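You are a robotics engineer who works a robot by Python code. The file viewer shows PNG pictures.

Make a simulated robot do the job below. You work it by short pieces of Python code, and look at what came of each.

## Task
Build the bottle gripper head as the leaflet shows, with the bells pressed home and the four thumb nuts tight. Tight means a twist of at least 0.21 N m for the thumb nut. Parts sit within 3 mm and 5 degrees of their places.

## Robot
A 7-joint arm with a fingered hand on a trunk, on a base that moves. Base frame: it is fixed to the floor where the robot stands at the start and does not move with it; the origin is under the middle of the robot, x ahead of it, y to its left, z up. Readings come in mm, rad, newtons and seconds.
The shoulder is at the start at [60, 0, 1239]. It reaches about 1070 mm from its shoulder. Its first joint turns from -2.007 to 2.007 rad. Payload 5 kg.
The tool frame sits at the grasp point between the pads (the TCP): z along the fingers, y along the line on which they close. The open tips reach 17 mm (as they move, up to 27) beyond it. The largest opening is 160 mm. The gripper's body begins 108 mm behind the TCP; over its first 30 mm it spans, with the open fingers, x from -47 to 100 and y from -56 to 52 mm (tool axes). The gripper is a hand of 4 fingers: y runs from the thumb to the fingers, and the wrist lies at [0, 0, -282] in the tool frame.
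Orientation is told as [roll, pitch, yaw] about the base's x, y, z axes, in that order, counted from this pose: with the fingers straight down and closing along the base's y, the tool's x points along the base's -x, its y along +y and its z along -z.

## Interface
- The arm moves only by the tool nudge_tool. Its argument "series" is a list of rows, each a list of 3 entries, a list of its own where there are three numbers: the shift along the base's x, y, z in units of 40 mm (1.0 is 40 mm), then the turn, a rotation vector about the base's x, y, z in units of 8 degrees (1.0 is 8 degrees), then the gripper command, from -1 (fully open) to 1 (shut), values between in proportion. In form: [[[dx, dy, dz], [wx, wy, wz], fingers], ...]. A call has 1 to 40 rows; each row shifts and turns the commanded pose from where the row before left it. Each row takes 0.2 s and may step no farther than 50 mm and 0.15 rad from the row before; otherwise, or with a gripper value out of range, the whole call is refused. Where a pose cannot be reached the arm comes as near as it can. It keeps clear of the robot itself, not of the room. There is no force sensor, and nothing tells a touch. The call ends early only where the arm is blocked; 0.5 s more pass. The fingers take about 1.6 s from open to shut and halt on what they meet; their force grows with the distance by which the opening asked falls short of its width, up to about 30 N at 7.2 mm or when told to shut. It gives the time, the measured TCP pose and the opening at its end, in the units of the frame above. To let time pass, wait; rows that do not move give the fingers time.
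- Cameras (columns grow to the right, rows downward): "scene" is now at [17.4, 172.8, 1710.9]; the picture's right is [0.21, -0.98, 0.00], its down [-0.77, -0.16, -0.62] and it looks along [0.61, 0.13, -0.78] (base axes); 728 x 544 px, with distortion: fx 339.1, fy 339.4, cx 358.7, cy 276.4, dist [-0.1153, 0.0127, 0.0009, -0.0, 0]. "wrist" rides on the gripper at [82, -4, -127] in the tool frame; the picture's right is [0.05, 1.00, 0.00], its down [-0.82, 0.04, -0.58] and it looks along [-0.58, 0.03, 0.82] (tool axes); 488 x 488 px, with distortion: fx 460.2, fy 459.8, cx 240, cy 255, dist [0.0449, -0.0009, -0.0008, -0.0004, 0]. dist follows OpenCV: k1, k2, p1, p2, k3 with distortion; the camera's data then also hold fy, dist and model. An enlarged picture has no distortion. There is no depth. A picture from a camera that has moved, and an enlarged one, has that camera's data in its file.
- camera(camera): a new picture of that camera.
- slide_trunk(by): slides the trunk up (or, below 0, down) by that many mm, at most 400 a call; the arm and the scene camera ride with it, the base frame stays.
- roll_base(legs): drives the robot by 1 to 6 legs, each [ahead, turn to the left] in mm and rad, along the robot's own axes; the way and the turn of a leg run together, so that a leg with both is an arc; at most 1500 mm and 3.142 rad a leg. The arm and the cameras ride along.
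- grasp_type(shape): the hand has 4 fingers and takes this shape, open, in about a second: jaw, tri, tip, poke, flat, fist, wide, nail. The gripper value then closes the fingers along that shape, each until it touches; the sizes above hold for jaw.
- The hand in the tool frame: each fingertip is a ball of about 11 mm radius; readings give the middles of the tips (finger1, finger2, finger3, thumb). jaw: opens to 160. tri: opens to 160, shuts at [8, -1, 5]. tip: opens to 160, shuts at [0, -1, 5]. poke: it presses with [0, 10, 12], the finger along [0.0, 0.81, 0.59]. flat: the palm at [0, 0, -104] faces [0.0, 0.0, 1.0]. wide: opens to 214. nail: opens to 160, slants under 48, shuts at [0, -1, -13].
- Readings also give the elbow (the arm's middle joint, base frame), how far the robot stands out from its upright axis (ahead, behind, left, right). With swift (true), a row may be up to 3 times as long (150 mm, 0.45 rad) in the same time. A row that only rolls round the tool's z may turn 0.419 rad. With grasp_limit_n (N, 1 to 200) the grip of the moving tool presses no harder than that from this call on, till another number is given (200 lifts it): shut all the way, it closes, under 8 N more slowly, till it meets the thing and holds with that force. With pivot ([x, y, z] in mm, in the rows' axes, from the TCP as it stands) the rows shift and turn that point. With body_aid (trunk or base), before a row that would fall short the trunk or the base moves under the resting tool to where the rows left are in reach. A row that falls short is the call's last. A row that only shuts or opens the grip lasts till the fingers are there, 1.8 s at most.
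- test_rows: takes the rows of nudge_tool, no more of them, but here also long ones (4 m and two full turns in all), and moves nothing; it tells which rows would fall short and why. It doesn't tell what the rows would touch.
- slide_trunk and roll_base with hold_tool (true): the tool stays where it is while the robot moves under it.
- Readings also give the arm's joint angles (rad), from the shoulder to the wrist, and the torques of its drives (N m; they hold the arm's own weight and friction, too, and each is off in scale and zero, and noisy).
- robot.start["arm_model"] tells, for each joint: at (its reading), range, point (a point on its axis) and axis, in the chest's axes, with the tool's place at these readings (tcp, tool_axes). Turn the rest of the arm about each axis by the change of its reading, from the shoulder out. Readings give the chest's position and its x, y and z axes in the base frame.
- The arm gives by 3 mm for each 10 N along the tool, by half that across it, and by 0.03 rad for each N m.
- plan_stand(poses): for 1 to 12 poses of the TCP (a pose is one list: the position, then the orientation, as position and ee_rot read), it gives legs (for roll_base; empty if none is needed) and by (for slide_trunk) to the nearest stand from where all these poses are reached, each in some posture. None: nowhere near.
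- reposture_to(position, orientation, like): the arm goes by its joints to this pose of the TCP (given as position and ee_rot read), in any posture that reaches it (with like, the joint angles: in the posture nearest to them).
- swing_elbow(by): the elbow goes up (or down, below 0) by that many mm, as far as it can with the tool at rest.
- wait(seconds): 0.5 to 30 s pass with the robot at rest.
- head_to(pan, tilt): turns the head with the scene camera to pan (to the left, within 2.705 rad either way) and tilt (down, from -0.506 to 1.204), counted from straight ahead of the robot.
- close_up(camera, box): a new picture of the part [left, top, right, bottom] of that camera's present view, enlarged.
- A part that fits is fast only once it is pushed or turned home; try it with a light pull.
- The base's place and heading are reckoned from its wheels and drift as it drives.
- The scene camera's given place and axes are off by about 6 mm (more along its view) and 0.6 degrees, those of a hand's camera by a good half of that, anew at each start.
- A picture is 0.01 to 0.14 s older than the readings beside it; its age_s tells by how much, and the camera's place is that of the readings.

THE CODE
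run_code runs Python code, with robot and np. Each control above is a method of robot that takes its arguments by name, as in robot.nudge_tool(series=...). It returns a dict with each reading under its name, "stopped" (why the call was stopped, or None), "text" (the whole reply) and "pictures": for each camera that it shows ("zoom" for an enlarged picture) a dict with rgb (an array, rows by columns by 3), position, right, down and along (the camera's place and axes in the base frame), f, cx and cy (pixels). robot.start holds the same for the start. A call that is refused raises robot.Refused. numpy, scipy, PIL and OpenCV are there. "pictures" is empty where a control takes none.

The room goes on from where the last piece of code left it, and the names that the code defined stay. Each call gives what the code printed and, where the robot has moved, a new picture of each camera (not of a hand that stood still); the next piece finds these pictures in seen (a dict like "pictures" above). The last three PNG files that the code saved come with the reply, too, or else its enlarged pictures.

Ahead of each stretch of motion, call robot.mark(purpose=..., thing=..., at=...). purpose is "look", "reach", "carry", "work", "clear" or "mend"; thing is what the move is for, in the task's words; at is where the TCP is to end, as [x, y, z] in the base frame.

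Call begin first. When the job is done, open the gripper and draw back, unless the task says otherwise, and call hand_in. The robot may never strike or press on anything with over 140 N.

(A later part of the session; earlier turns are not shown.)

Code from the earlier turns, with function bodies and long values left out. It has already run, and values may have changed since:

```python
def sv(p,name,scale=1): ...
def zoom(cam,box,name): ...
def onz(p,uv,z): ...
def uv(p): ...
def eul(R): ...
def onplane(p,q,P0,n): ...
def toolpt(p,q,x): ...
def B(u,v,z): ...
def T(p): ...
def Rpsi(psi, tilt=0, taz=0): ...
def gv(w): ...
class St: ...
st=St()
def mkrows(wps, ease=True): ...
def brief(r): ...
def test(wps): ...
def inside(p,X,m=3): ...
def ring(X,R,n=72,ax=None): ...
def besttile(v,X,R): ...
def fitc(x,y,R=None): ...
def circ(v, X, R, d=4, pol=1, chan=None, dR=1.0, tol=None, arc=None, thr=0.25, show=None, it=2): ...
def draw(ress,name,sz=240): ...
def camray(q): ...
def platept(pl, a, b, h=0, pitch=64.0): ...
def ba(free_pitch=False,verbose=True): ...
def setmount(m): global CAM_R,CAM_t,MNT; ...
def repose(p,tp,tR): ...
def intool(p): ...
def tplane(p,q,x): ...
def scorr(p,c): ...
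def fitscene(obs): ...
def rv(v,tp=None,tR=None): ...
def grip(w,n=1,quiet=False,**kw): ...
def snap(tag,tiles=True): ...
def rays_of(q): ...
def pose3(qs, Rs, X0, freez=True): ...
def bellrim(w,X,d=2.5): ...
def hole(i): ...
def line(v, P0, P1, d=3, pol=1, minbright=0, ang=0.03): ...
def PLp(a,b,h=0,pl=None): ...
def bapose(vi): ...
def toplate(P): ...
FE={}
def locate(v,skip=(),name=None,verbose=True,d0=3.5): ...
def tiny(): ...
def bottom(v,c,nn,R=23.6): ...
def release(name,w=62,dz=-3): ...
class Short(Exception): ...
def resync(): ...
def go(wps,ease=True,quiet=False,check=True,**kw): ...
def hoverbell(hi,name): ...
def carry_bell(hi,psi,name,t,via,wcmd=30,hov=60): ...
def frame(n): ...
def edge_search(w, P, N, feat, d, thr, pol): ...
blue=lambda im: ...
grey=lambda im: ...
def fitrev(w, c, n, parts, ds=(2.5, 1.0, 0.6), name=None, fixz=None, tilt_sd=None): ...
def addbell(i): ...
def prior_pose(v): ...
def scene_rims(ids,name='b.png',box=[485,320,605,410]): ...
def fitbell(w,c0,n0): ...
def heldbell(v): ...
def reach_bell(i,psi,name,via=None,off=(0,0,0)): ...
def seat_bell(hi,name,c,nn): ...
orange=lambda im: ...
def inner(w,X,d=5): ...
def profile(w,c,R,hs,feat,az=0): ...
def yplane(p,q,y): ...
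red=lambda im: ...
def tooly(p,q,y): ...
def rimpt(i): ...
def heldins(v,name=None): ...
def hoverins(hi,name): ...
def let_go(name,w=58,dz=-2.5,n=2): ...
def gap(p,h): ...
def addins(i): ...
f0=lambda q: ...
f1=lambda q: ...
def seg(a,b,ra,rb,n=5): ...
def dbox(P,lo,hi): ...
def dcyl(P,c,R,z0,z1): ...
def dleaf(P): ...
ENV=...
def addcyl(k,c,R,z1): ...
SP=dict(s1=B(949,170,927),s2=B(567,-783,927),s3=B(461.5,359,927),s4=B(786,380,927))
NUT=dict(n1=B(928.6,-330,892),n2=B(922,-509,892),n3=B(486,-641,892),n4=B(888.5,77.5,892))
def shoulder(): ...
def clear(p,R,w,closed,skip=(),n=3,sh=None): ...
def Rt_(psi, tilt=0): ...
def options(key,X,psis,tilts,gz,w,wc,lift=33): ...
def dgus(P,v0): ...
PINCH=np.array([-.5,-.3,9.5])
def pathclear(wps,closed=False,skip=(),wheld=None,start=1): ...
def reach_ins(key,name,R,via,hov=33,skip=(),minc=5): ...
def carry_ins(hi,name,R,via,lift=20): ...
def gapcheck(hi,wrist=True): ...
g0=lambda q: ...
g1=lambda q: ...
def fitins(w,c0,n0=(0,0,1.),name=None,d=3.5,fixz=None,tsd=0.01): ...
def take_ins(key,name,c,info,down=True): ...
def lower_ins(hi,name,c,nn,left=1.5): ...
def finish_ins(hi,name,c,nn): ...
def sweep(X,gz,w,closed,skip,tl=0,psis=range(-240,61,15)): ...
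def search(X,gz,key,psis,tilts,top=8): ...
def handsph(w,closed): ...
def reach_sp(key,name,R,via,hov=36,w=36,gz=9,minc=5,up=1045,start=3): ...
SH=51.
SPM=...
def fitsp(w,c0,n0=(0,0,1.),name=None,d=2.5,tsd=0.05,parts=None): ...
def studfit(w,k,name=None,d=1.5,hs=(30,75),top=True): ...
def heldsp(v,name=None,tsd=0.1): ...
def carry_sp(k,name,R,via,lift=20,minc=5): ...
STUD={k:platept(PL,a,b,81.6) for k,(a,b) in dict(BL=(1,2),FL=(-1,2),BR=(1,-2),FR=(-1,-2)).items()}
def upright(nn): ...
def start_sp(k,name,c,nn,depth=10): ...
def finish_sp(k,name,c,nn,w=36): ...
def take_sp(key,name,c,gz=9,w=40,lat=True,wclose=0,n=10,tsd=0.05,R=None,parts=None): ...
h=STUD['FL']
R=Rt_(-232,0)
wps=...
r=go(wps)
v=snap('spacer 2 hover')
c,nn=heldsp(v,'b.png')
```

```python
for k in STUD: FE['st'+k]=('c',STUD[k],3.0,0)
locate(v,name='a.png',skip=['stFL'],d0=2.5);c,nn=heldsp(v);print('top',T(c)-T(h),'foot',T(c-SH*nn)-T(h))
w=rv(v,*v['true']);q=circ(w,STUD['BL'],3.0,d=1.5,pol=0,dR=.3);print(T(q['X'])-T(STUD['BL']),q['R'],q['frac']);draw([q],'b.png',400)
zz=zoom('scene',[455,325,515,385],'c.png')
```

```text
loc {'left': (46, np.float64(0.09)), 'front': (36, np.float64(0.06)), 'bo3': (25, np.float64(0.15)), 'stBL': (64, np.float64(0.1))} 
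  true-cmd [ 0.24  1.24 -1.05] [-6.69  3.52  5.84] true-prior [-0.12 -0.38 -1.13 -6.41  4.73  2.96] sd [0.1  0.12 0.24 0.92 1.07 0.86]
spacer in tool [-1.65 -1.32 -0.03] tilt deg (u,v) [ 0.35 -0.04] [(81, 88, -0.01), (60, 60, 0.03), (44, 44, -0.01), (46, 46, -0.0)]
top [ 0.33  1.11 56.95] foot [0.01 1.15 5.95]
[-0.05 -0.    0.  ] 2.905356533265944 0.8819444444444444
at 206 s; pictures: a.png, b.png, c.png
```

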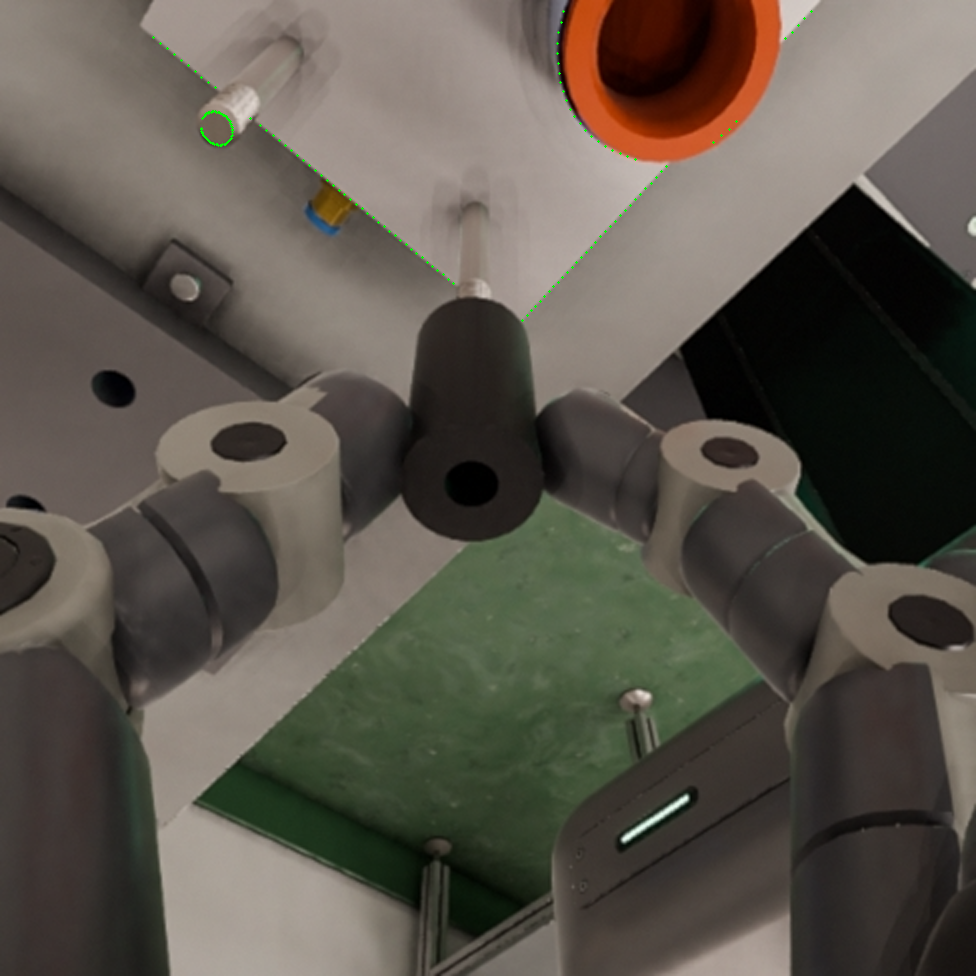

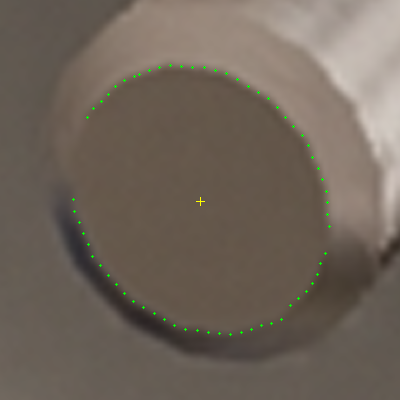

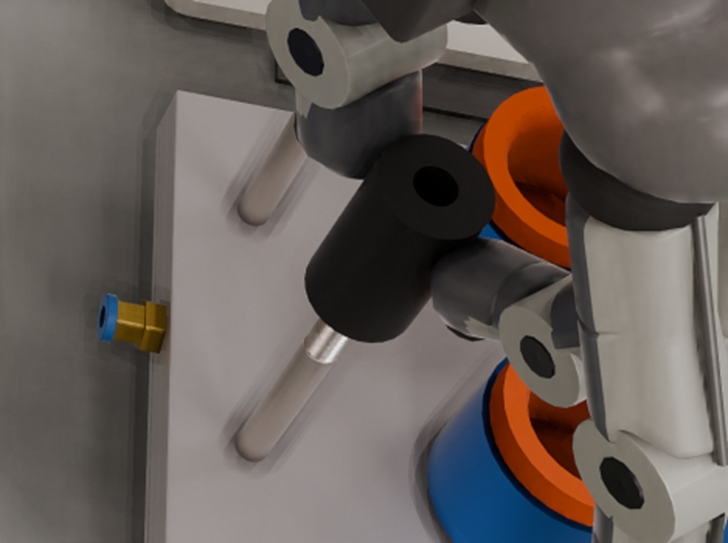

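```python
FE.pop('stFL');FE.pop('stBR')
c,nn=start_sp('FL','spacer 2',c,np.array([0,0,1.])*.6+nn*.4)
foot=T(c-SH*nn)-T(h);assert foot[2]<-7.5 and np.hypot(*foot[:2])<1.2
finish_sp('FL','spacer 2',c,nn);FE['stFL']=('c',STUD['FL'],3.0,0);FE['stBR']=('c',STUD['BR'],3.0,0)
```

```text
t 207.1 stop None uvz [ 512.25 -241.01 1045.1 ] cmd [ 513.28 -243.12 1044.3 ] rot [0.003, 0.004, 2.711] w 18.9 
  q [-0.051, -0.283, -0.089, 2.463, -0.34, 1.124, 2.169] tq [0.09, -6.77, 0.54, -10.23, -0.13, -0.07, -0.06] chest z 1137.0
loc {'left': (45, np.float64(0.07)), 'front': (35, np.float64(0.06)), 'bo3': (25, np.float64(0.18)), 'stBL': (62, np.float64(0.1))} 
  true-cmd [-0.45  1.25 -1.07] [-9.48  4.27  6.11] true-prior [-0.09 -0.2  -1.15 -6.13  4.9   2.62] sd [0.09 0.11 0.22 0.92 1.06 0.87]
spacer in tool [-1.64 -1.27  0.03] tilt deg (u,v) [ 0.19 -0.54] [(90, 91, -0.01), (60, 60, 0.03), (44, 44, -0.0), (46, 46, -0.0)]
top [-0.73 -0.03 40.92] foot [ -0.9    0.45 -10.07]
t 209.0 stop None uvz [ 514.8  -240.63  972.9 ] cmd [ 513.85 -243.27  972.48] rot [0.001, 0.004, 2.711] w 19.3 
  q [-0.04, -0.131, -0.093, 2.557, -0.239, 0.829, 2.239] tq [0.4, -8.58, -0.71, -7.5, -0.81, 0.09, -0.02] chest z 1137.0
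loc {'left': (33, np.float64(0.09)), 'front': (13, np.float64(0.1)), 'bo3': (24, np.float64(0.1)), 'stBL': (69, np.float64(0.1))} 
  true-cmd [-0.27  0.71 -0.42] [-9.79  2.26  5.41] true-prior [-0.26 -1.07 -0.61 -7.77  2.42  2.45] sd [0.07 0.07 0.13 0.94 0.91 1.  ]
spacer in tool [-1.93 -1.84 -0.02] tilt deg (u,v) [0.54 0.17] [(92, 103, -0.0), (38, 49, 0.02), (43, 44, 0.01), (45, 46, -0.02)]
top over plate [ 0.3  -0.13 51.39]
t 210.5 stop None uvz [ 513.8  -241.92  973.2 ] cmd [ 513.85 -243.27  972.48] rot [0.003, 0.006, 2.713] w 35.1 
  q [-0.04, -0.131, -0.091, 2.557, -0.241, 0.829, 2.241] tq [-0.51, -9.07, 0.16, -8.69, -0.1, -0.04, -0.1] chest z 1137.0
  tips [0.7, 27.8, 6.4] [-0.5, -30.6, 5.3]
at 211 s; pictures: scene, wrist, b.png
```

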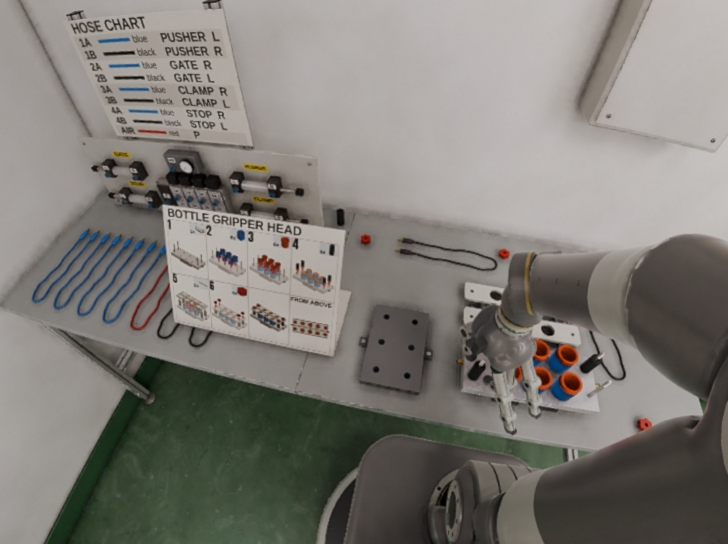

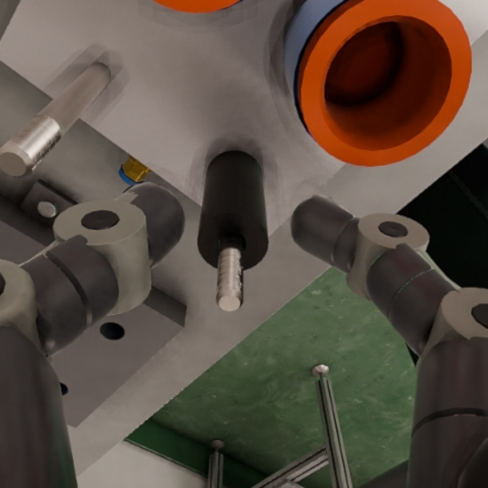

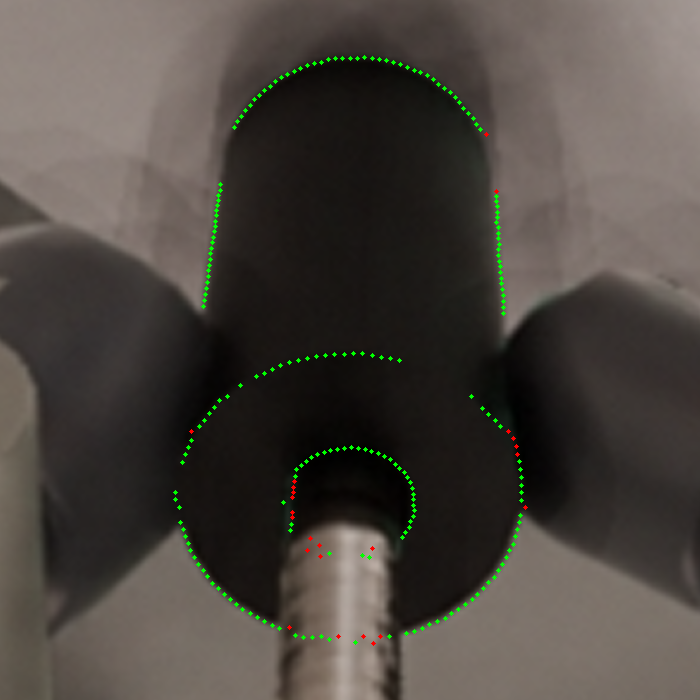

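```python
p0=st.p.copy();R=Rt_(-128,40);b=SP['s1'];tg=b-[0,0,8]-R@PINCH
wps=[dict(p=p0+[0,0,18],v=16),dict(p=np.r_[p0[:2],1046],b=18),dict(p=B(640,-150,1050),R=Rt_(-200,8),w=60)]
assert pathclear(wps,start=4)>5
robot.mark(purpose='reach',thing='spacer 3',at=tg.tolist());r=go(wps)
r=robot.grasp_type(shape='jaw');st.r=r;st.w=160.;st.shape='jaw';brief(r)
wps=[dict(p=B(800,20,1030),R=Rt_(-150,30),w=70,b=50),dict(p=tg-R[:,2]*100,R=R,w=40,v=30)]
assert pathclear(wps)>12
r=go(wps);print(r['fingertips']);v=snap('s1 look');sv(v['full'],'a.png',2)
```

```text
clearance [(20.9, ('f2', 'studFL'), 4), (27.0, ('f2', 'studBL'), 6), (37.1, ('thumb', 'studBL'), 4), (43.6, ('f3', 'studBL'), 8), (44.3, ('thumb', 'studFL'), 4)] of 8
t 212.6 stop None uvz [ 639.85 -149.27 1048.8 ] cmd [ 640. -150. 1050.] rot [0.003, 0.138, -3.015] w 58.1 
  q [-0.173, -0.01, 0.065, 2.199, -0.368, 0.986, 1.976] tq [-0.21, -14.8, 0.0, -10.24, -0.21, -0.29, -0.14] chest z 1137.0
t 213.5 stop None uvz [ 639.67 -149.4  1048.8 ] cmd [ 640. -150. 1050.] rot [0.001, 0.14, -3.017] w 160.0 
  q [-0.171, -0.014, 0.063, 2.201, -0.365, 0.981, 1.976] tq [-0.78, -14.37, 0.1, -10.66, -0.32, -0.24, -0.1] chest z 1137.0
clearance [(26.5, ('f3', 'studBL'), 1), (44.4, ('f2', 'studBL'), 1), (50.3, ('f1', 'wall'), 13), (56.3, ('thumb', 'board'), 13), (63.2, ('palm', 'leaf'), 7)] of 13
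t 216.6 stop None uvz [ 905.97  116.14 1004.4 ] cmd [ 906.14  114.65 1003.2 ] rot [-0.002, 0.698, -1.769] w 40.9 
  q [0.098, 0.709, 0.611, 1.602, -0.098, 0.379, 0.862] tq [-0.09, -29.48, 8.34, -10.54, 0.39, -0.8, -0.11] chest z 1137.1
[[29.9, 31.3, 6.2], [-0.6, 30.8, 6.0], [-30.3, 31.6, 6.6], [-0.1, -33.3, 3.6]]
at 217 s; pictures: scene, wrist, a.png
```

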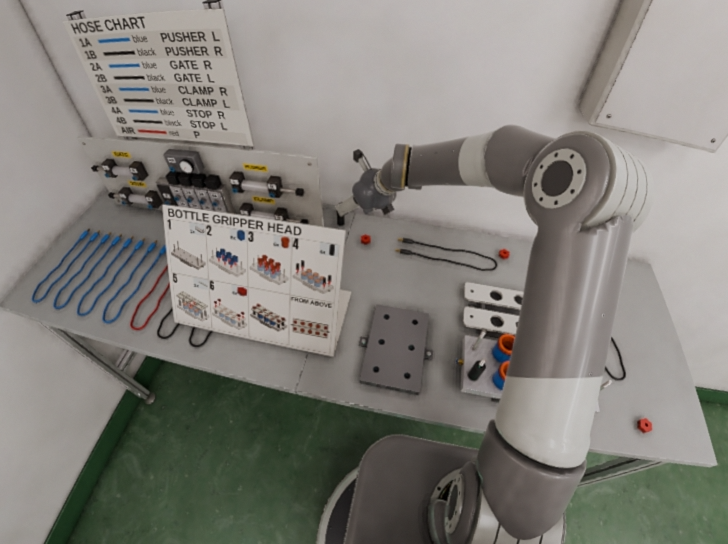

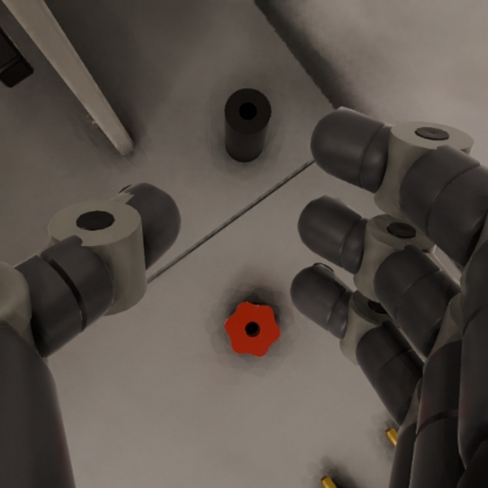

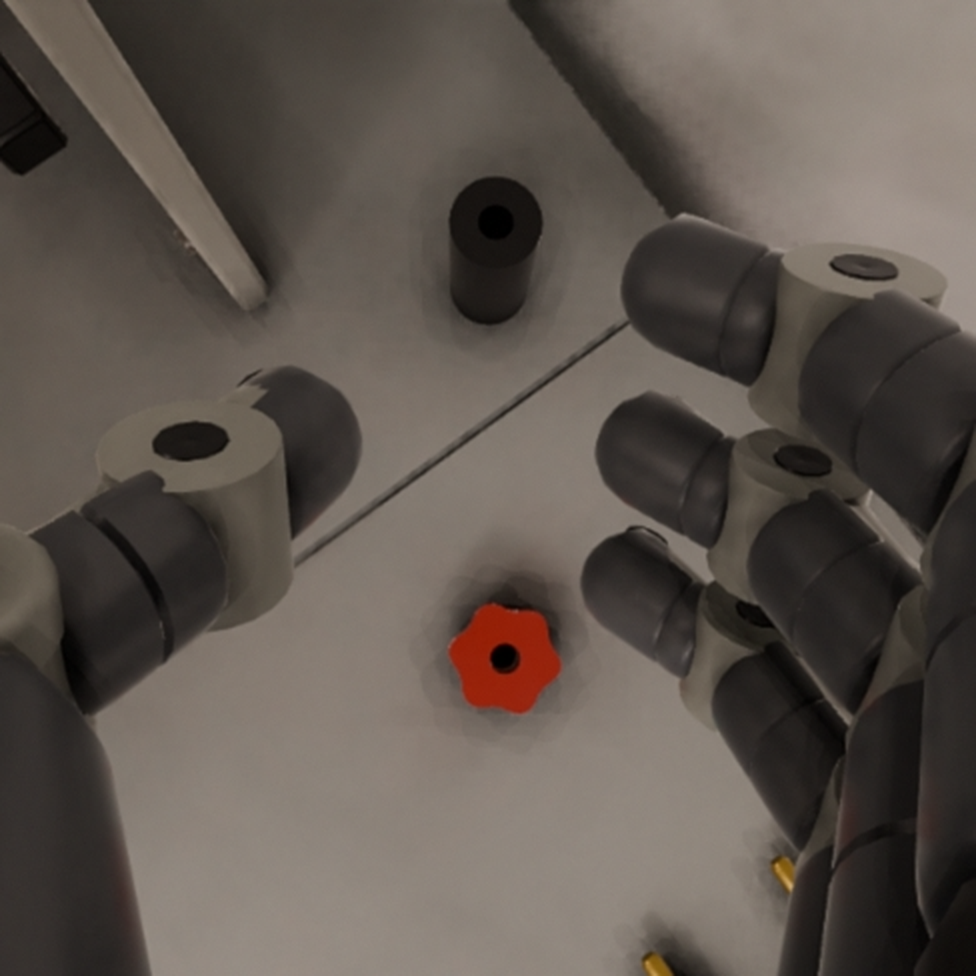

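```python
w=rv(v);f=w['full']
c,nn,info=fitsp(w,onz(f,(247.5,111),926.5),name='b.png',tsd=0.005);print(T(c),info)
print('board foot',T(onz(f,(123,155),876)),T(onz(f,(133,147),876)),'table edge',T(onz(f,(255,2),876)),T(onz(f,(334,108),876)),'n4',T(onz(f,(252,329),892)))
SP['s1']=c.copy();addcyl('s1',T(c),12,927)
search(c,8,'s1',range(-138,-117,2),range(34,47,2),6)
```

```text
[954.73 171.09 925.68] [(112, 112, -0.0), (60, 60, 0.04), (44, 44, 0.0), (21, 41, -0.23)]
board foot [890.01 207.01 876.  ] [897.78 207.64 876.  ] table edge [1012.73  239.61  876.  ] [1013.49  156.54  876.  ] n4 [892.17  77.32 892.  ]
((8.4, 'f3', 'table'), -130, 46, 632)
((7.8, 'thumb', 'board'), -132, 46, 629)
((7.8, 'f1', 'wall'), -130, 44, 638)
((7.7, 'f1', 'wall'), -128, 46, 636)
((7.3, 'thumb', 'board'), -132, 44, 635)
((7.0, 'f1', 'wall'), -126, 46, 639)
at 217 s; pictures: b.png
```

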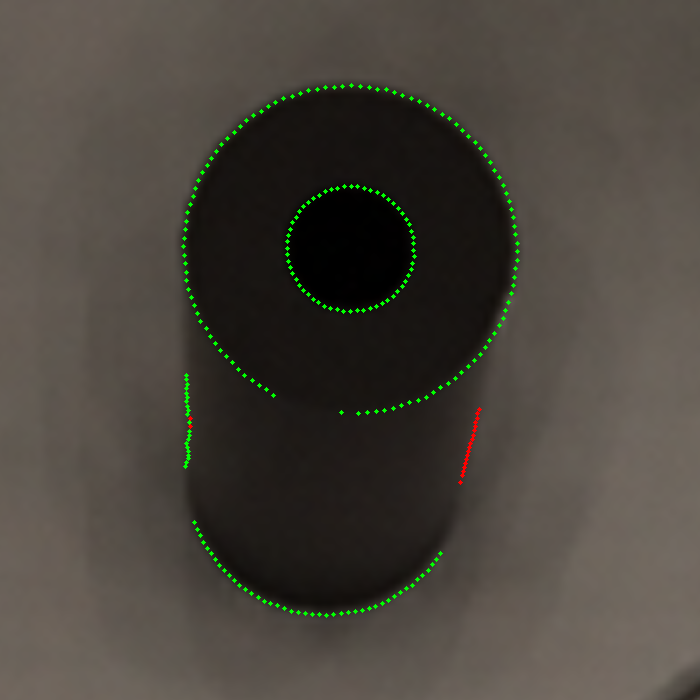

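```python
ENV['wall']=lambda P:1024-0.012*P[:,1]-P[:,0]
R=Rt_(-130,42);tg=c-[0,0,8]-R@PINCH
wps=[dict(p=tg-R[:,2]*45,R=R,v=22),dict(p=tg,v=12)];assert pathclear(wps,skip=['s1'])>6
r=go(wps);v=snap('spacer 3 open');SPT=SPM[:2]
c,nn,info=fitsp(rv(v),c,name='a.png',tsd=0.002,parts=SPT);t=st.R.T@(c-[0,0,8]-st.p)-PINCH;print('off pinch',t,info)
```

```text
clearance [(7.4, ('thumb', 'board'), 8), (9.8, ('f3', 'table'), 8), (10.9, ('f1', 'wall'), 8), (25.4, ('f2', 'wall'), 8), (53.2, ('f3', 'n4'), 3)] of 8
t 218.7 stop None uvz [950.82 168.23 924.7 ] cmd [951.11 166.31 925.08] rot [-0.002, 0.737, -1.794] w 39.6 
  q [-0.065, 0.93, 0.506, 1.41, -0.087, 0.262, 0.916] tq [-0.76, -34.28, 8.11, -10.0, 0.33, -0.94, -0.08] chest z 1137.0
off pinch [ 0.27  0.14 -1.44] [(120, 120, -0.01), (60, 60, 0.05)]
at 219 s; pictures: scene, wrist, a.png
```

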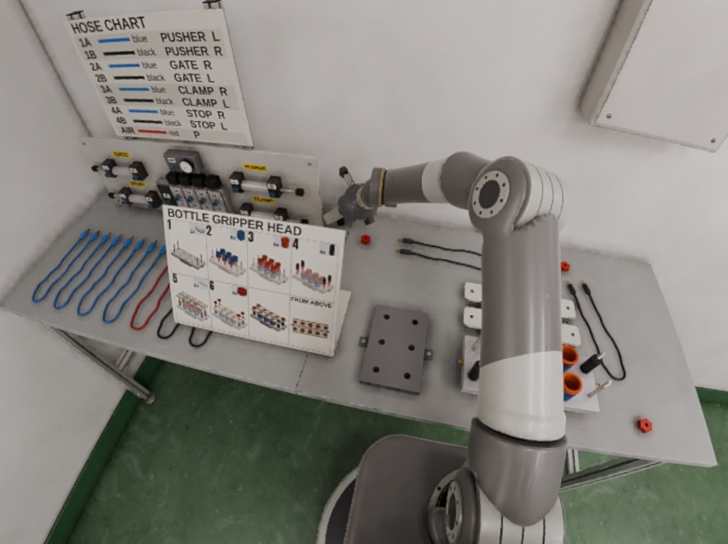

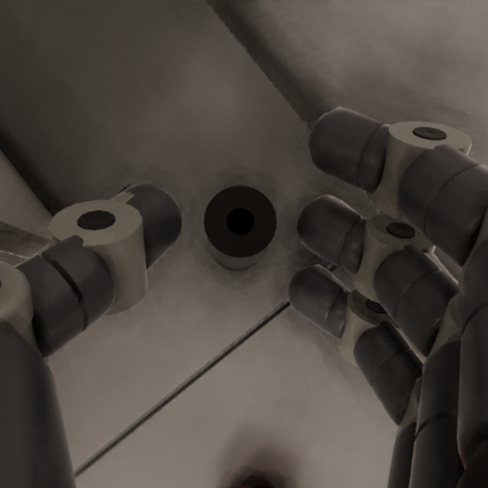

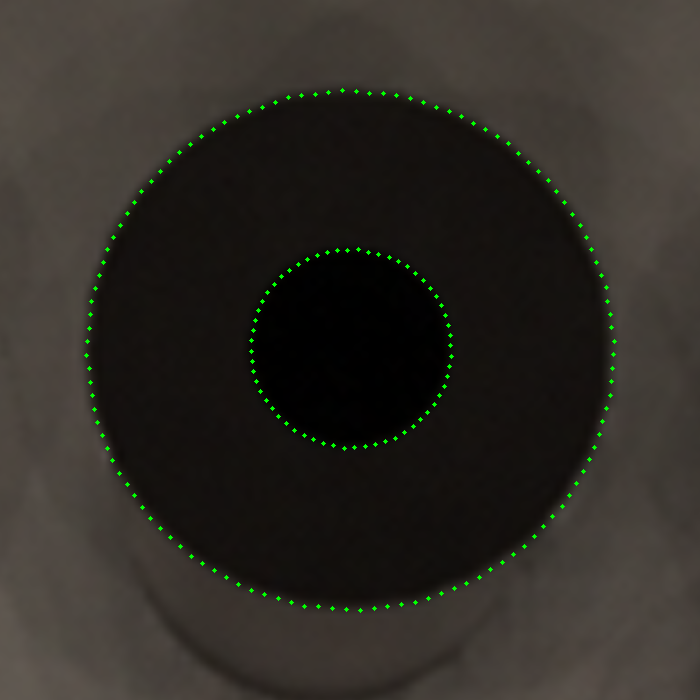

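```python
import inspect
print(st.p,st.w,st.shape,c)
print(ENV.keys()); print(FE.keys()); print(SP,NUT,STUD)
tiny()
```

```text
[770.93 581.32 925.08] 40.0 jaw [771.94 586.45 926.94]
dict_keys(['table', 'wall', 'leaf', 'gus1', 'gus2', 'foot', 'board', 'chart', 'cab', 'cyl1', 'cyl2', 'rod1', 'rod2', 'valves', 'plate', 'tray', 'bars', 'plugs', 'cable1', 'cable2', 'studBL', 'studFL', 'studBR', 'studFR', 'bell0', 'bell1', 'bell2', 'bell3', 'bell4', 'bell5', 's1', 's4', 'n1', 'n2', 'n3', 'n4', 'spBR', 'spFL'])
dict_keys(['bar0', 'bar1', 'bar2', 'bar3', 'bar4', 'bar5', 'bar6', 'bar7', 'bar8', 'bar9', 'back', 'left', 'front', 'right', 'bo5', 'bo4', 'bo0', 'bo3', 'bo1', 'bo2', 'stBL', 'stFR', 'stFL', 'stBR'])
{'s1': array([771.98, 587.22, 925.68]), 's2': array([ 861.44, -438.74,  927.  ]), 's3': array([247.29, 529.82, 927.  ]), 's4': array([526.6 , 696.34, 927.  ])} {'n1': array([976.98, 129.25, 892.  ]), 'n2': array([1052.65,  -33.11,  892.  ]), 'n3': array([ 724.65, -349.23,  892.  ]), 'n4': array([755.65, 473.74, 892.  ])} {'BL': array([ 623.  ,   50.33, 1002.27]), 'FL': array([ 566.38,   20.5 , 1002.27]), 'BR': array([ 742.34, -176.15, 1002.27]), 'FR': array([ 685.72, -205.99, 1002.27])}
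at 219 s; pictures: t.png
```

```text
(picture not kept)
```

```python
robot.mark(purpose='reach',thing='spacer 3',at=st.p.tolist())
r=grip(12,grasp_limit_n=10);ENV.pop('s1',None)
v=snap('s1 held');c,nn,info=fitsp(rv(v),c,name='a.png',tsd=0.002,parts=SPT);st.t=st.R.T@(c-st.p);st.n=st.R.T@nn;print('held',st.t,np.degrees(uv(nn)),info, T(c))
print(r['fingertips'])
print(SPM,SPT)
sv(v,'b.png') if 'sv' in globals() else None
```

```text
t 219.8 stop None uvz [950.82 168.   925.  ] cmd [951.11 166.31 925.08] rot [0.0, 0.737, -1.794] w 19.2 
  q [-0.065, 0.929, 0.506, 1.412, -0.086, 0.26, 0.916] tq [-0.76, -33.94, 8.53, -9.83, 0.2, -0.86, -0.17] chest z 1137.0
  tips [-1.2, 22.7, 7.4] [-0.3, -19.0, 2.7]
held [4.9  3.54 1.59] [ 0.01 -0.01] [(116, 118, -0.01), (60, 60, 0.05)] [956.85 167.64 927.17]
[[30.2, 17.1, 4.6], [-1.2, 22.7, 7.4], [-29.9, 17.1, 4.9], [-0.3, -19.0, 2.7]]
[('c', 11.92, 0, (0, 357), <function <lambda> at 0x7f1361040180>, 0, 0.8), ('c', 4.5, 0, (0, 354), <function <lambda> at 0x7f1361040180>, 1, 0.8), ('c', 11.92, 51.0, (-65, 65), <function <lambda> at 0x7f1361040180>, 1, 0.8), ('s', 11.92, (25, 48), (1, -1), <function <lambda> at 0x7f1361040180>, 1, 0.8)] [('c', 11.92, 0, (0, 357), <function <lambda> at 0x7f1361040180>, 0, 0.8), ('c', 4.5, 0, (0, 354), <function <lambda> at 0x7f1361040180>, 1, 0.8)]
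Traceback (most recent call last):
  File "code111", line 6, in <module>
    sv(v,'b.png') if 'sv' in globals() else None
    ~~^^^^^^^^^^^
  File "code1", line 4, in sv
    im=Image.fromarray(np.asarray(p['rgb']).astype(np.uint8))
                                  ~^^^^^^^
KeyError: 'rgb'
at 220 s; pictures: scene, wrist, a.png
```

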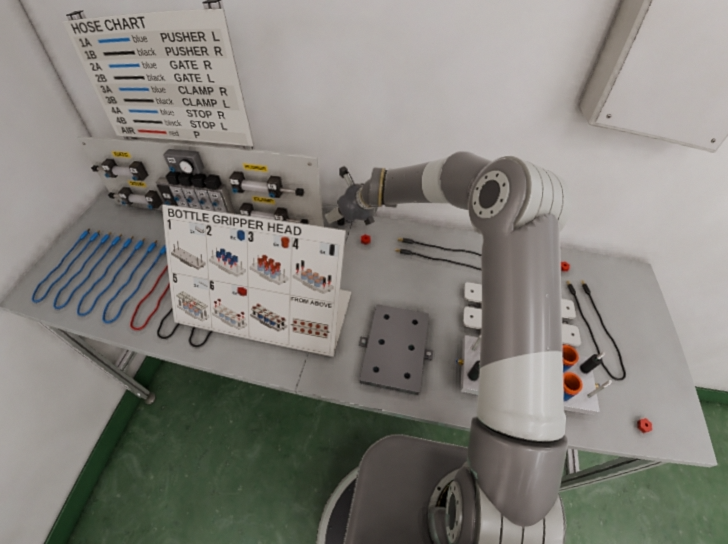

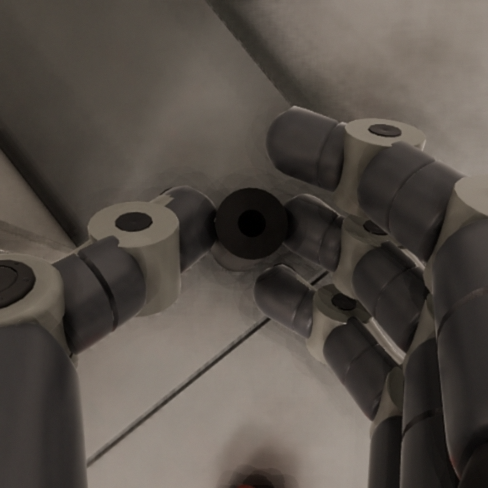

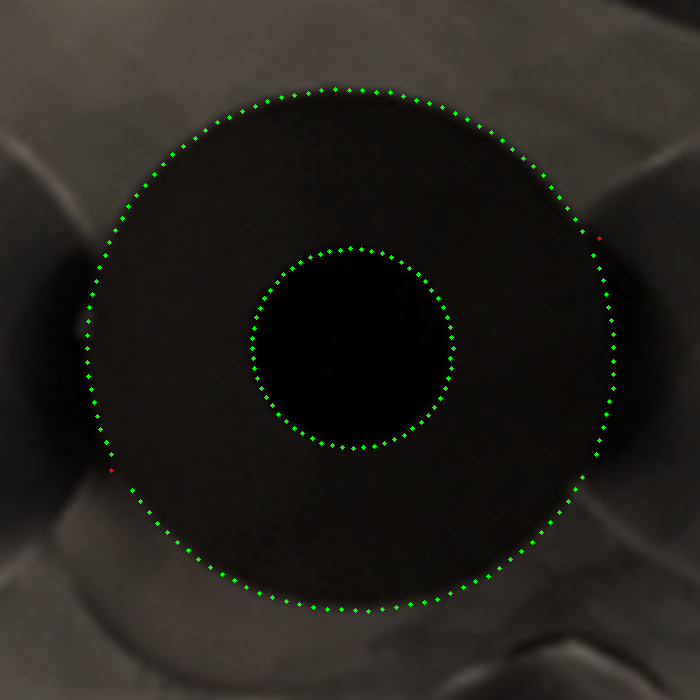

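```python
h=STUD['FR']
for psi in range(-170,-100,5):
    R=Rt_(psi,42);p=h+[0,0,SH-81.6]-R@st.t
    print(psi,clear(p,R,19,True,['studFR'],n=2),clear(p,R,34,False,['studFR'],n=2),clear(p+[0,0,60],R,34,False,['studFR'],n=1)[0])
```

```text
-170 ([(-0.3, 'thumb', 'bell5'), (9.3, 'f3', 'plate')], 312) ([(-5.5, 'thumb', 'bell5'), (10.0, 'f3', 'plate')], 312) [(42.5, 'f1', 'studBR')]
-165 ([(2.0, 'thumb', 'bell5'), (9.3, 'f3', 'plate')], 328) ([(-3.0, 'thumb', 'bell5'), (10.3, 'f3', 'plate')], 328) [(40.8, 'f1', 'studBR')]
-160 ([(4.1, 'thumb', 'bell5'), (9.3, 'f3', 'plate')], 345) ([(-0.6, 'thumb', 'bell5'), (10.7, 'f3', 'plate')], 345) [(39.3, 'f1', 'studBR')]
-155 ([(6.5, 'thumb', 'bell5'), (9.3, 'f3', 'plate')], 362) ([(1.5, 'thumb', 'bell5'), (11.0, 'f3', 'plate')], 362) [(38.0, 'f1', 'studBR')]
-150 ([(8.5, 'thumb', 'bell5'), (9.3, 'f3', 'plate')], 378) ([(3.6, 'thumb', 'bell5'), (11.0, 'f1', 'spBR')], 378) [(37.1, 'f1', 'studBR')]
-145 ([(9.3, 'f3', 'plate'), (10.1, 'thumb', 'bell5')], 394) ([(6.0, 'thumb', 'bell5'), (9.9, 'f1', 'spBR')], 394) [(36.4, 'f1', 'studBR')]
-140 ([(9.3, 'f3', 'plate'), (11.9, 'thumb', 'bell5')], 410) ([(8.6, 'thumb', 'bell5'), (9.3, 'f1', 'spBR')], 410) [(36.0, 'f1', 'studBR')]
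-135 ([(9.3, 'f3', 'plate'), (13.9, 'thumb', 'bell5')], 426) ([(9.1, 'f1', 'spBR'), (11.3, 'f3', 'plate')], 426) [(35.9, 'f1', 'studBR')]
-130 ([(9.3, 'f3', 'plate'), (15.9, 'thumb', 'bell5')], 441) ([(9.5, 'f1', 'spBR'), (11.2, 'f3', 'plate')], 441) [(35.5, 'f2', 'studBR')]
-125 ([(9.3, 'f3', 'plate'), (17.1, 'f1', 'studBR')], 455) ([(9.9, 'f1', 'spBR'), (10.5, 'f1', 'studBR')], 455) [(34.1, 'f2', 'studBR')]
-120 ([(9.3, 'f3', 'plate'), (16.0, 'f1', 'studBR')], 469) ([(7.7, 'f1', 'studBR'), (10.3, 'f1', 'spBR')], 469) [(32.9, 'f2', 'studBR')]
-115 ([(9.3, 'f3', 'plate'), (13.8, 'f1', 'studBR')], 483) ([(5.4, 'f1', 'studBR'), (10.3, 'f3', 'plate')], 483) [(31.9, 'f2', 'studBR')]
-110 ([(9.3, 'f3', 'plate'), (12.0, 'f1', 'studBR')], 495) ([(3.8, 'f1', 'studBR'), (10.0, 'f3', 'plate')], 495) [(30.8, 'f2', 'studBR')]
-105 ([(9.3, 'f3', 'plate'), (10.6, 'f1', 'studBR')], 507) ([(2.0, 'f1', 'studBR'), (9.5, 'f2', 'spBR')], 507) [(29.7, 'f2', 'studBR')]
at 220 s; pictures: none, as the robot has not moved
```

```python
R=Rt_(-131,42);p0=st.p.copy();h=STUD['FR']
def heldsp(v,name=None,tsd=0.1,parts=None):
    tp,tR=v['true'];c,nn,info=fitsp(rv(v,tp,tR),tp+tR@st.t,tR@st.n,name=name,tsd=tsd,d=1.5,parts=parts);st.t=tR.T@(c-tp);st.n=tR.T@nn
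    print('spacer in tool',st.t,'tilt deg (u,v)',np.degrees(uv(nn)),info);return c,nn
a=-st.R[:,2]
wps=[dict(p=p0+[0,0,8]+a*8,v=12,b=5),dict(p=p0+[0,0,25]+a*110,v=30,b=40),dict(p=B(700,-200,1090),R=R,b=80),dict(p=h+[0,0,SH+28]-R@st.t,b=18),dict(p=h+[0,0,SH+9]-R@st.t,v=16)]
print(pathclear(wps,closed=True,wheld=19));test(wps)
rows,pp,RR,ww=mkrows(wps);print(np.round([T(p) for p in pp]))
tiny()
```

```text
clearance [(11.4, ('thumb', 'board'), 1), (12.6, ('f3', 'table'), 1), (16.8, ('f1', 'wall'), 1), (23.0, ('f3', 'studFR'), 25), (29.9, ('f2', 'wall'), 1)] of 25
11.4
25 rows
every row is in reach
fingertips at the last pose, as now bent (base frame): [[703.0, -187.0, 1076.0], [703.0, -209.0, 1055.0], [692.0, -230.0, 1036.0], [662.0, -201.0, 1058.0]]
[[ 951.  166.  925.]
 [ 950.  165.  931.]
 [ 945.  159.  944.]
 [ 934.  146.  968.]
 [ 923.  133.  991.]
 [ 911.  118. 1014.]
 [ 895.   96. 1032.]
 [ 873.   63. 1041.]
 [ 851.   29. 1047.]
 [ 829.   -4. 1053.]
 [ 807.  -38. 1060.]
 [ 784.  -72. 1066.]
 [ 762. -105. 1072.]
 [ 740. -139. 1079.]
 [ 718. -173. 1084.]
 [ 696. -207. 1087.]
 [ 674. -241. 1088.]
 [ 652. -276. 1087.]
 [ 630. -310. 1086.]
 [ 608. -344. 1085.]
 [ 586. -379. 1083.]
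 [ 564. -413. 1082.]
 [ 542. -448. 1081.]
 [ 520. -482. 1080.]
 [ 511. -497. 1068.]
 [ 511. -497. 1060.]]
at 220 s; pictures: scene, wrist, t.png
```

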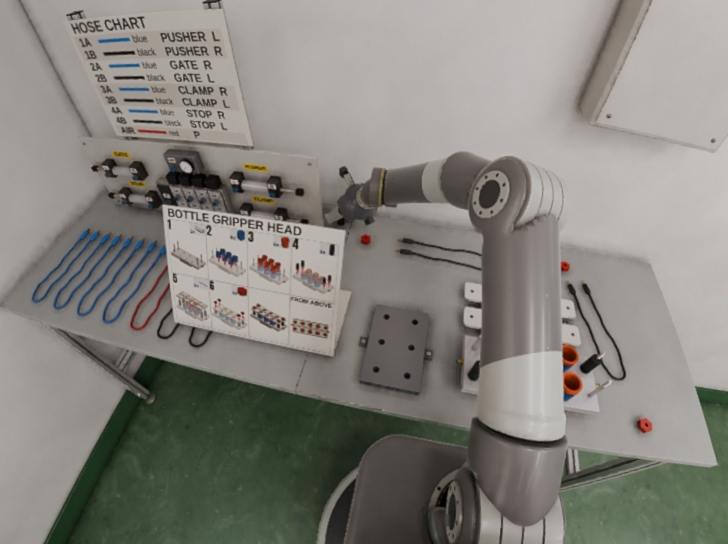

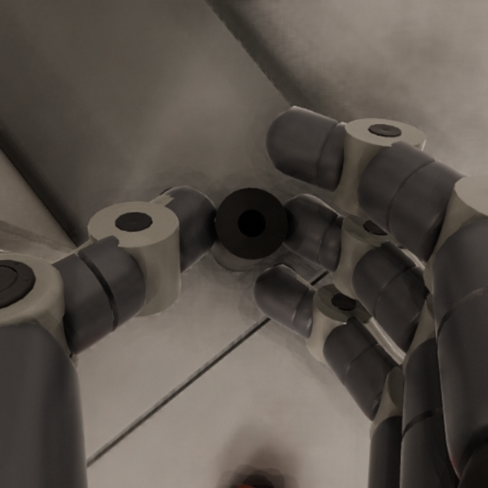

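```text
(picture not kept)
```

```python
robot.mark(purpose='carry',thing='spacer 3',at=(h+[0,0,SH-81.6]-R@st.t).tolist())
r=go(wps);v=snap('s1 hover');FE_FR=FE.pop('stFR');locate(v,name='a.png');c,nn=heldsp(v,'b.png',tsd=0.002,parts=SPT);print('top',T(c)-T(h),'foot',T(c-SH*nn)-T(h))
```

```text
t 226.1 stop None uvz [ 510.01 -494.75 1060.1 ] cmd [ 510.84 -496.98 1060.17] rot [-0.005, 0.736, -1.818] w 15.0 
  q [1.396, 0.213, 0.176, 2.108, 0.18, 1.529, -1.257] tq [-0.37, -18.73, 0.93, -8.72, 1.37, 0.77, -0.12] chest z 1137.3
loc {'bar3': (72, np.float64(0.07)), 'bar4': (72, np.float64(0.11)), 'back': (16, np.float64(0.11)), 'front': (82, np.float64(0.1)), 'right': (15, np.float64(0.11)), 'bo4': (42, np.float64(0.24)), 'bo1': (37, np.float64(0.21)), 'bo2': (24, np.float64(0.15))} 
  true-cmd [-2.68 -0.94 -1.48] [7.25 0.18 3.11] true-prior [-0.67 -3.2  -1.71  4.93 -2.22  3.66] sd [0.1  0.14 0.12 0.92 0.6  0.33]
spacer in tool [4.81 3.19 2.06] tilt deg (u,v) [ 0.01 -0.  ] [(114, 117, -0.01), (46, 46, 0.05)]
top [-2.8  -0.51 58.14] foot [-2.81 -0.51  7.14]
at 226 s; pictures: scene, wrist, a.png, b.png
```

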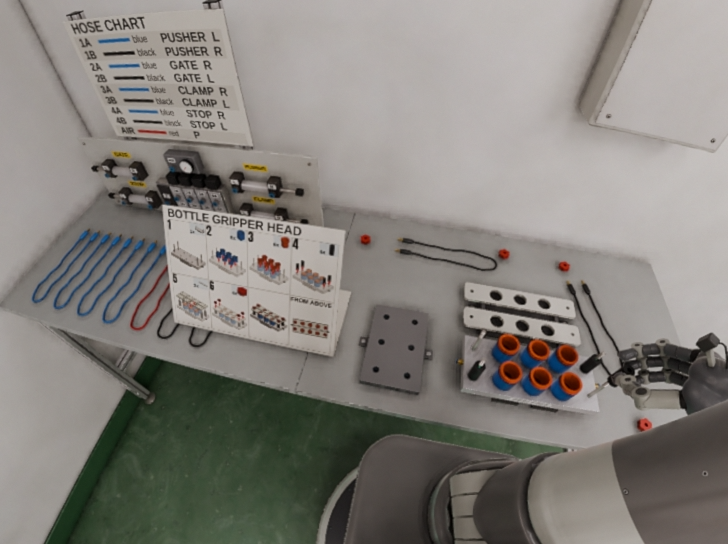

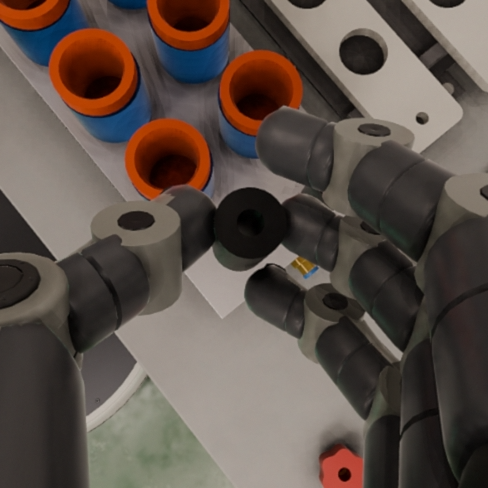

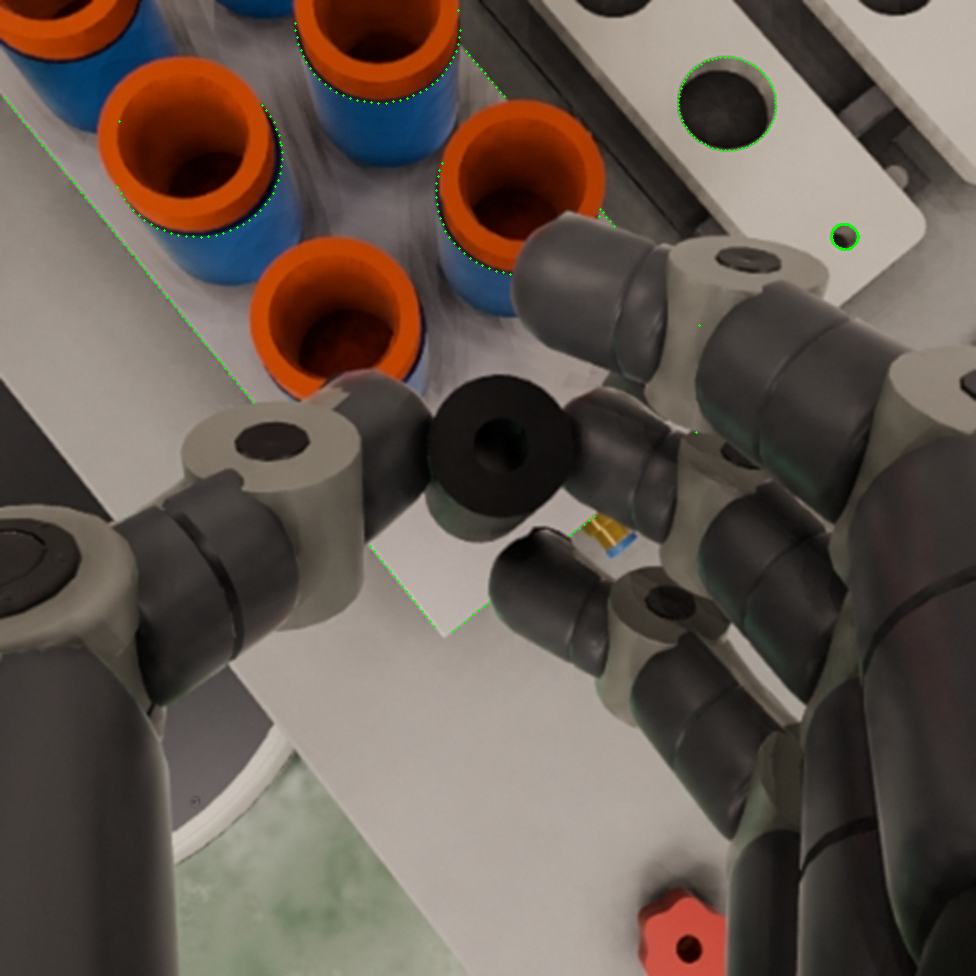

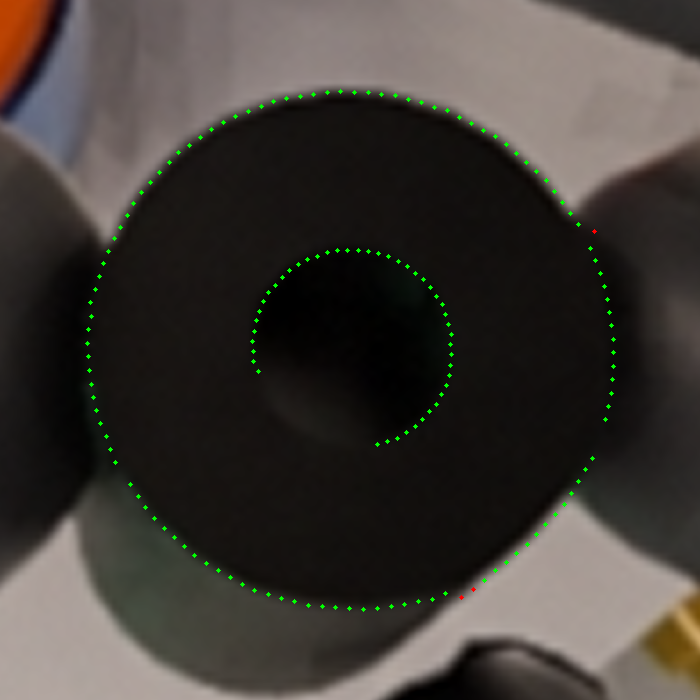

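```python
print(st.r['fingertips'])
SPB=[SPM[0],SPM[1],('c',11.92,51.0,(-55,55))+SPM[2][4:]]
c,nn=heldsp(v,'b.png',tsd=0.1,parts=SPB);print('top',T(c)-T(h),'foot',T(c-SH*nn)-T(h))
z=zoom('scene',[570,310,690,420],'a.png')
```

```text
[[29.9, 13.5, 5.3], [-0.5, 21.9, 7.7], [-29.9, 13.6, 4.7], [0.1, -19.0, 4.6]]
spacer in tool [4.84 3.22 2.  ] tilt deg (u,v) [ 1.58 -1.93] [(114, 116, -0.01), (45, 45, 0.05), (37, 37, -0.01)]
top [-2.79 -0.55 58.2 ] foot [-4.2   1.16  7.25]
at 226 s; pictures: b.png, a.png
```

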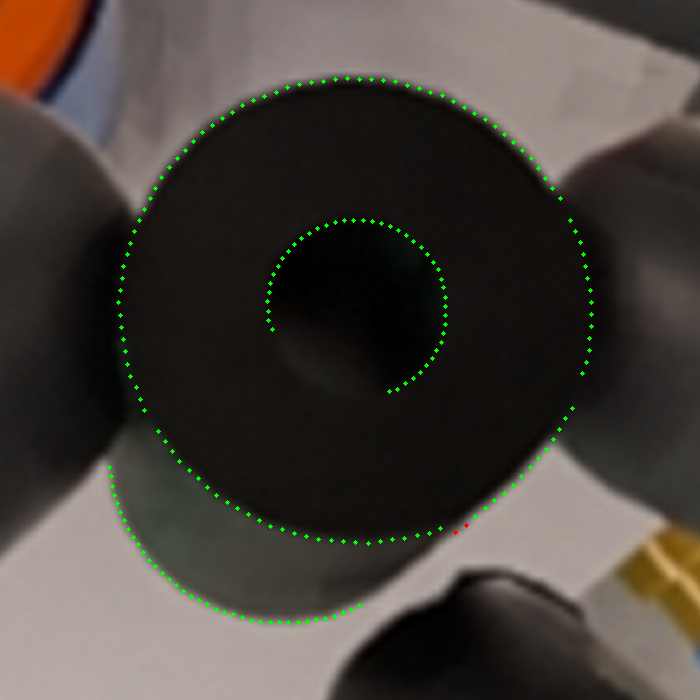

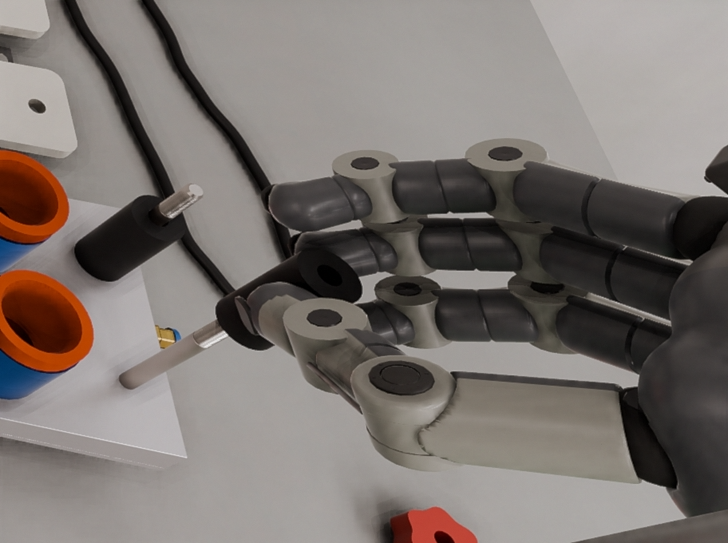

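```python
tp,tR=v['true'];dR=upright(nn);foot=tp+dR@(c-SH*nn-tp);e=h-foot;g=-e[2];e[2]=0;p0=st.p.copy();print(e,g)
r=go([dict(p=p0+e+[0,0,-(g-3)],R=dR@st.R,v=3.5)],ease=False)
v=snap('s1 near');locate(v);c,nn=heldsp(v,'b.png',tsd=0.1,parts=SPB);print('top',T(c)-T(h),'foot',T(c-SH*nn)-T(h))
z=zoom('scene',[580,340,660,410],'a.png')
```

```text
[2.31 1.73 0.  ] 7.301205676148243
t 226.9 stop None uvz [ 513.86 -494.7  1055.  ] cmd [ 513.68 -496.49 1055.87] rot [0.055, 0.725, -1.774] w 15.0 
  q [1.396, 0.201, 0.176, 2.136, 0.223, 1.473, -1.283] tq [-0.48, -18.05, 1.31, -8.77, 1.28, 0.85, -0.12] chest z 1137.3
loc {'bar3': (71, np.float64(0.08)), 'bar4': (72, np.float64(0.09)), 'back': (15, np.float64(0.1)), 'front': (66, np.float64(0.09)), 'right': (20, np.float64(0.12)), 'bo5': (28, np.float64(0.2)), 'bo4': (41, np.float64(0.21)), 'bo1': (32, np.float64(0.14)), 'bo2': (27, np.float64(0.18))} 
  true-cmd [-2.46 -1.53 -2.39] [ 3.99 -1.18  3.76] true-prior [-1.01 -3.38 -1.94  4.18 -2.06  2.24] sd [0.08 0.11 0.11 0.82 0.57 0.32]
spacer in tool [4.82 3.2  2.01] tilt deg (u,v) [-0.01  0.18] [(113, 117, -0.01), (35, 42, 0.05), (37, 37, -0.0)]
top [ 0.21 -0.58 53.06] foot [ 0.22 -0.74  2.06]
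at 227 s; pictures: scene, wrist, b.png, a.png
```

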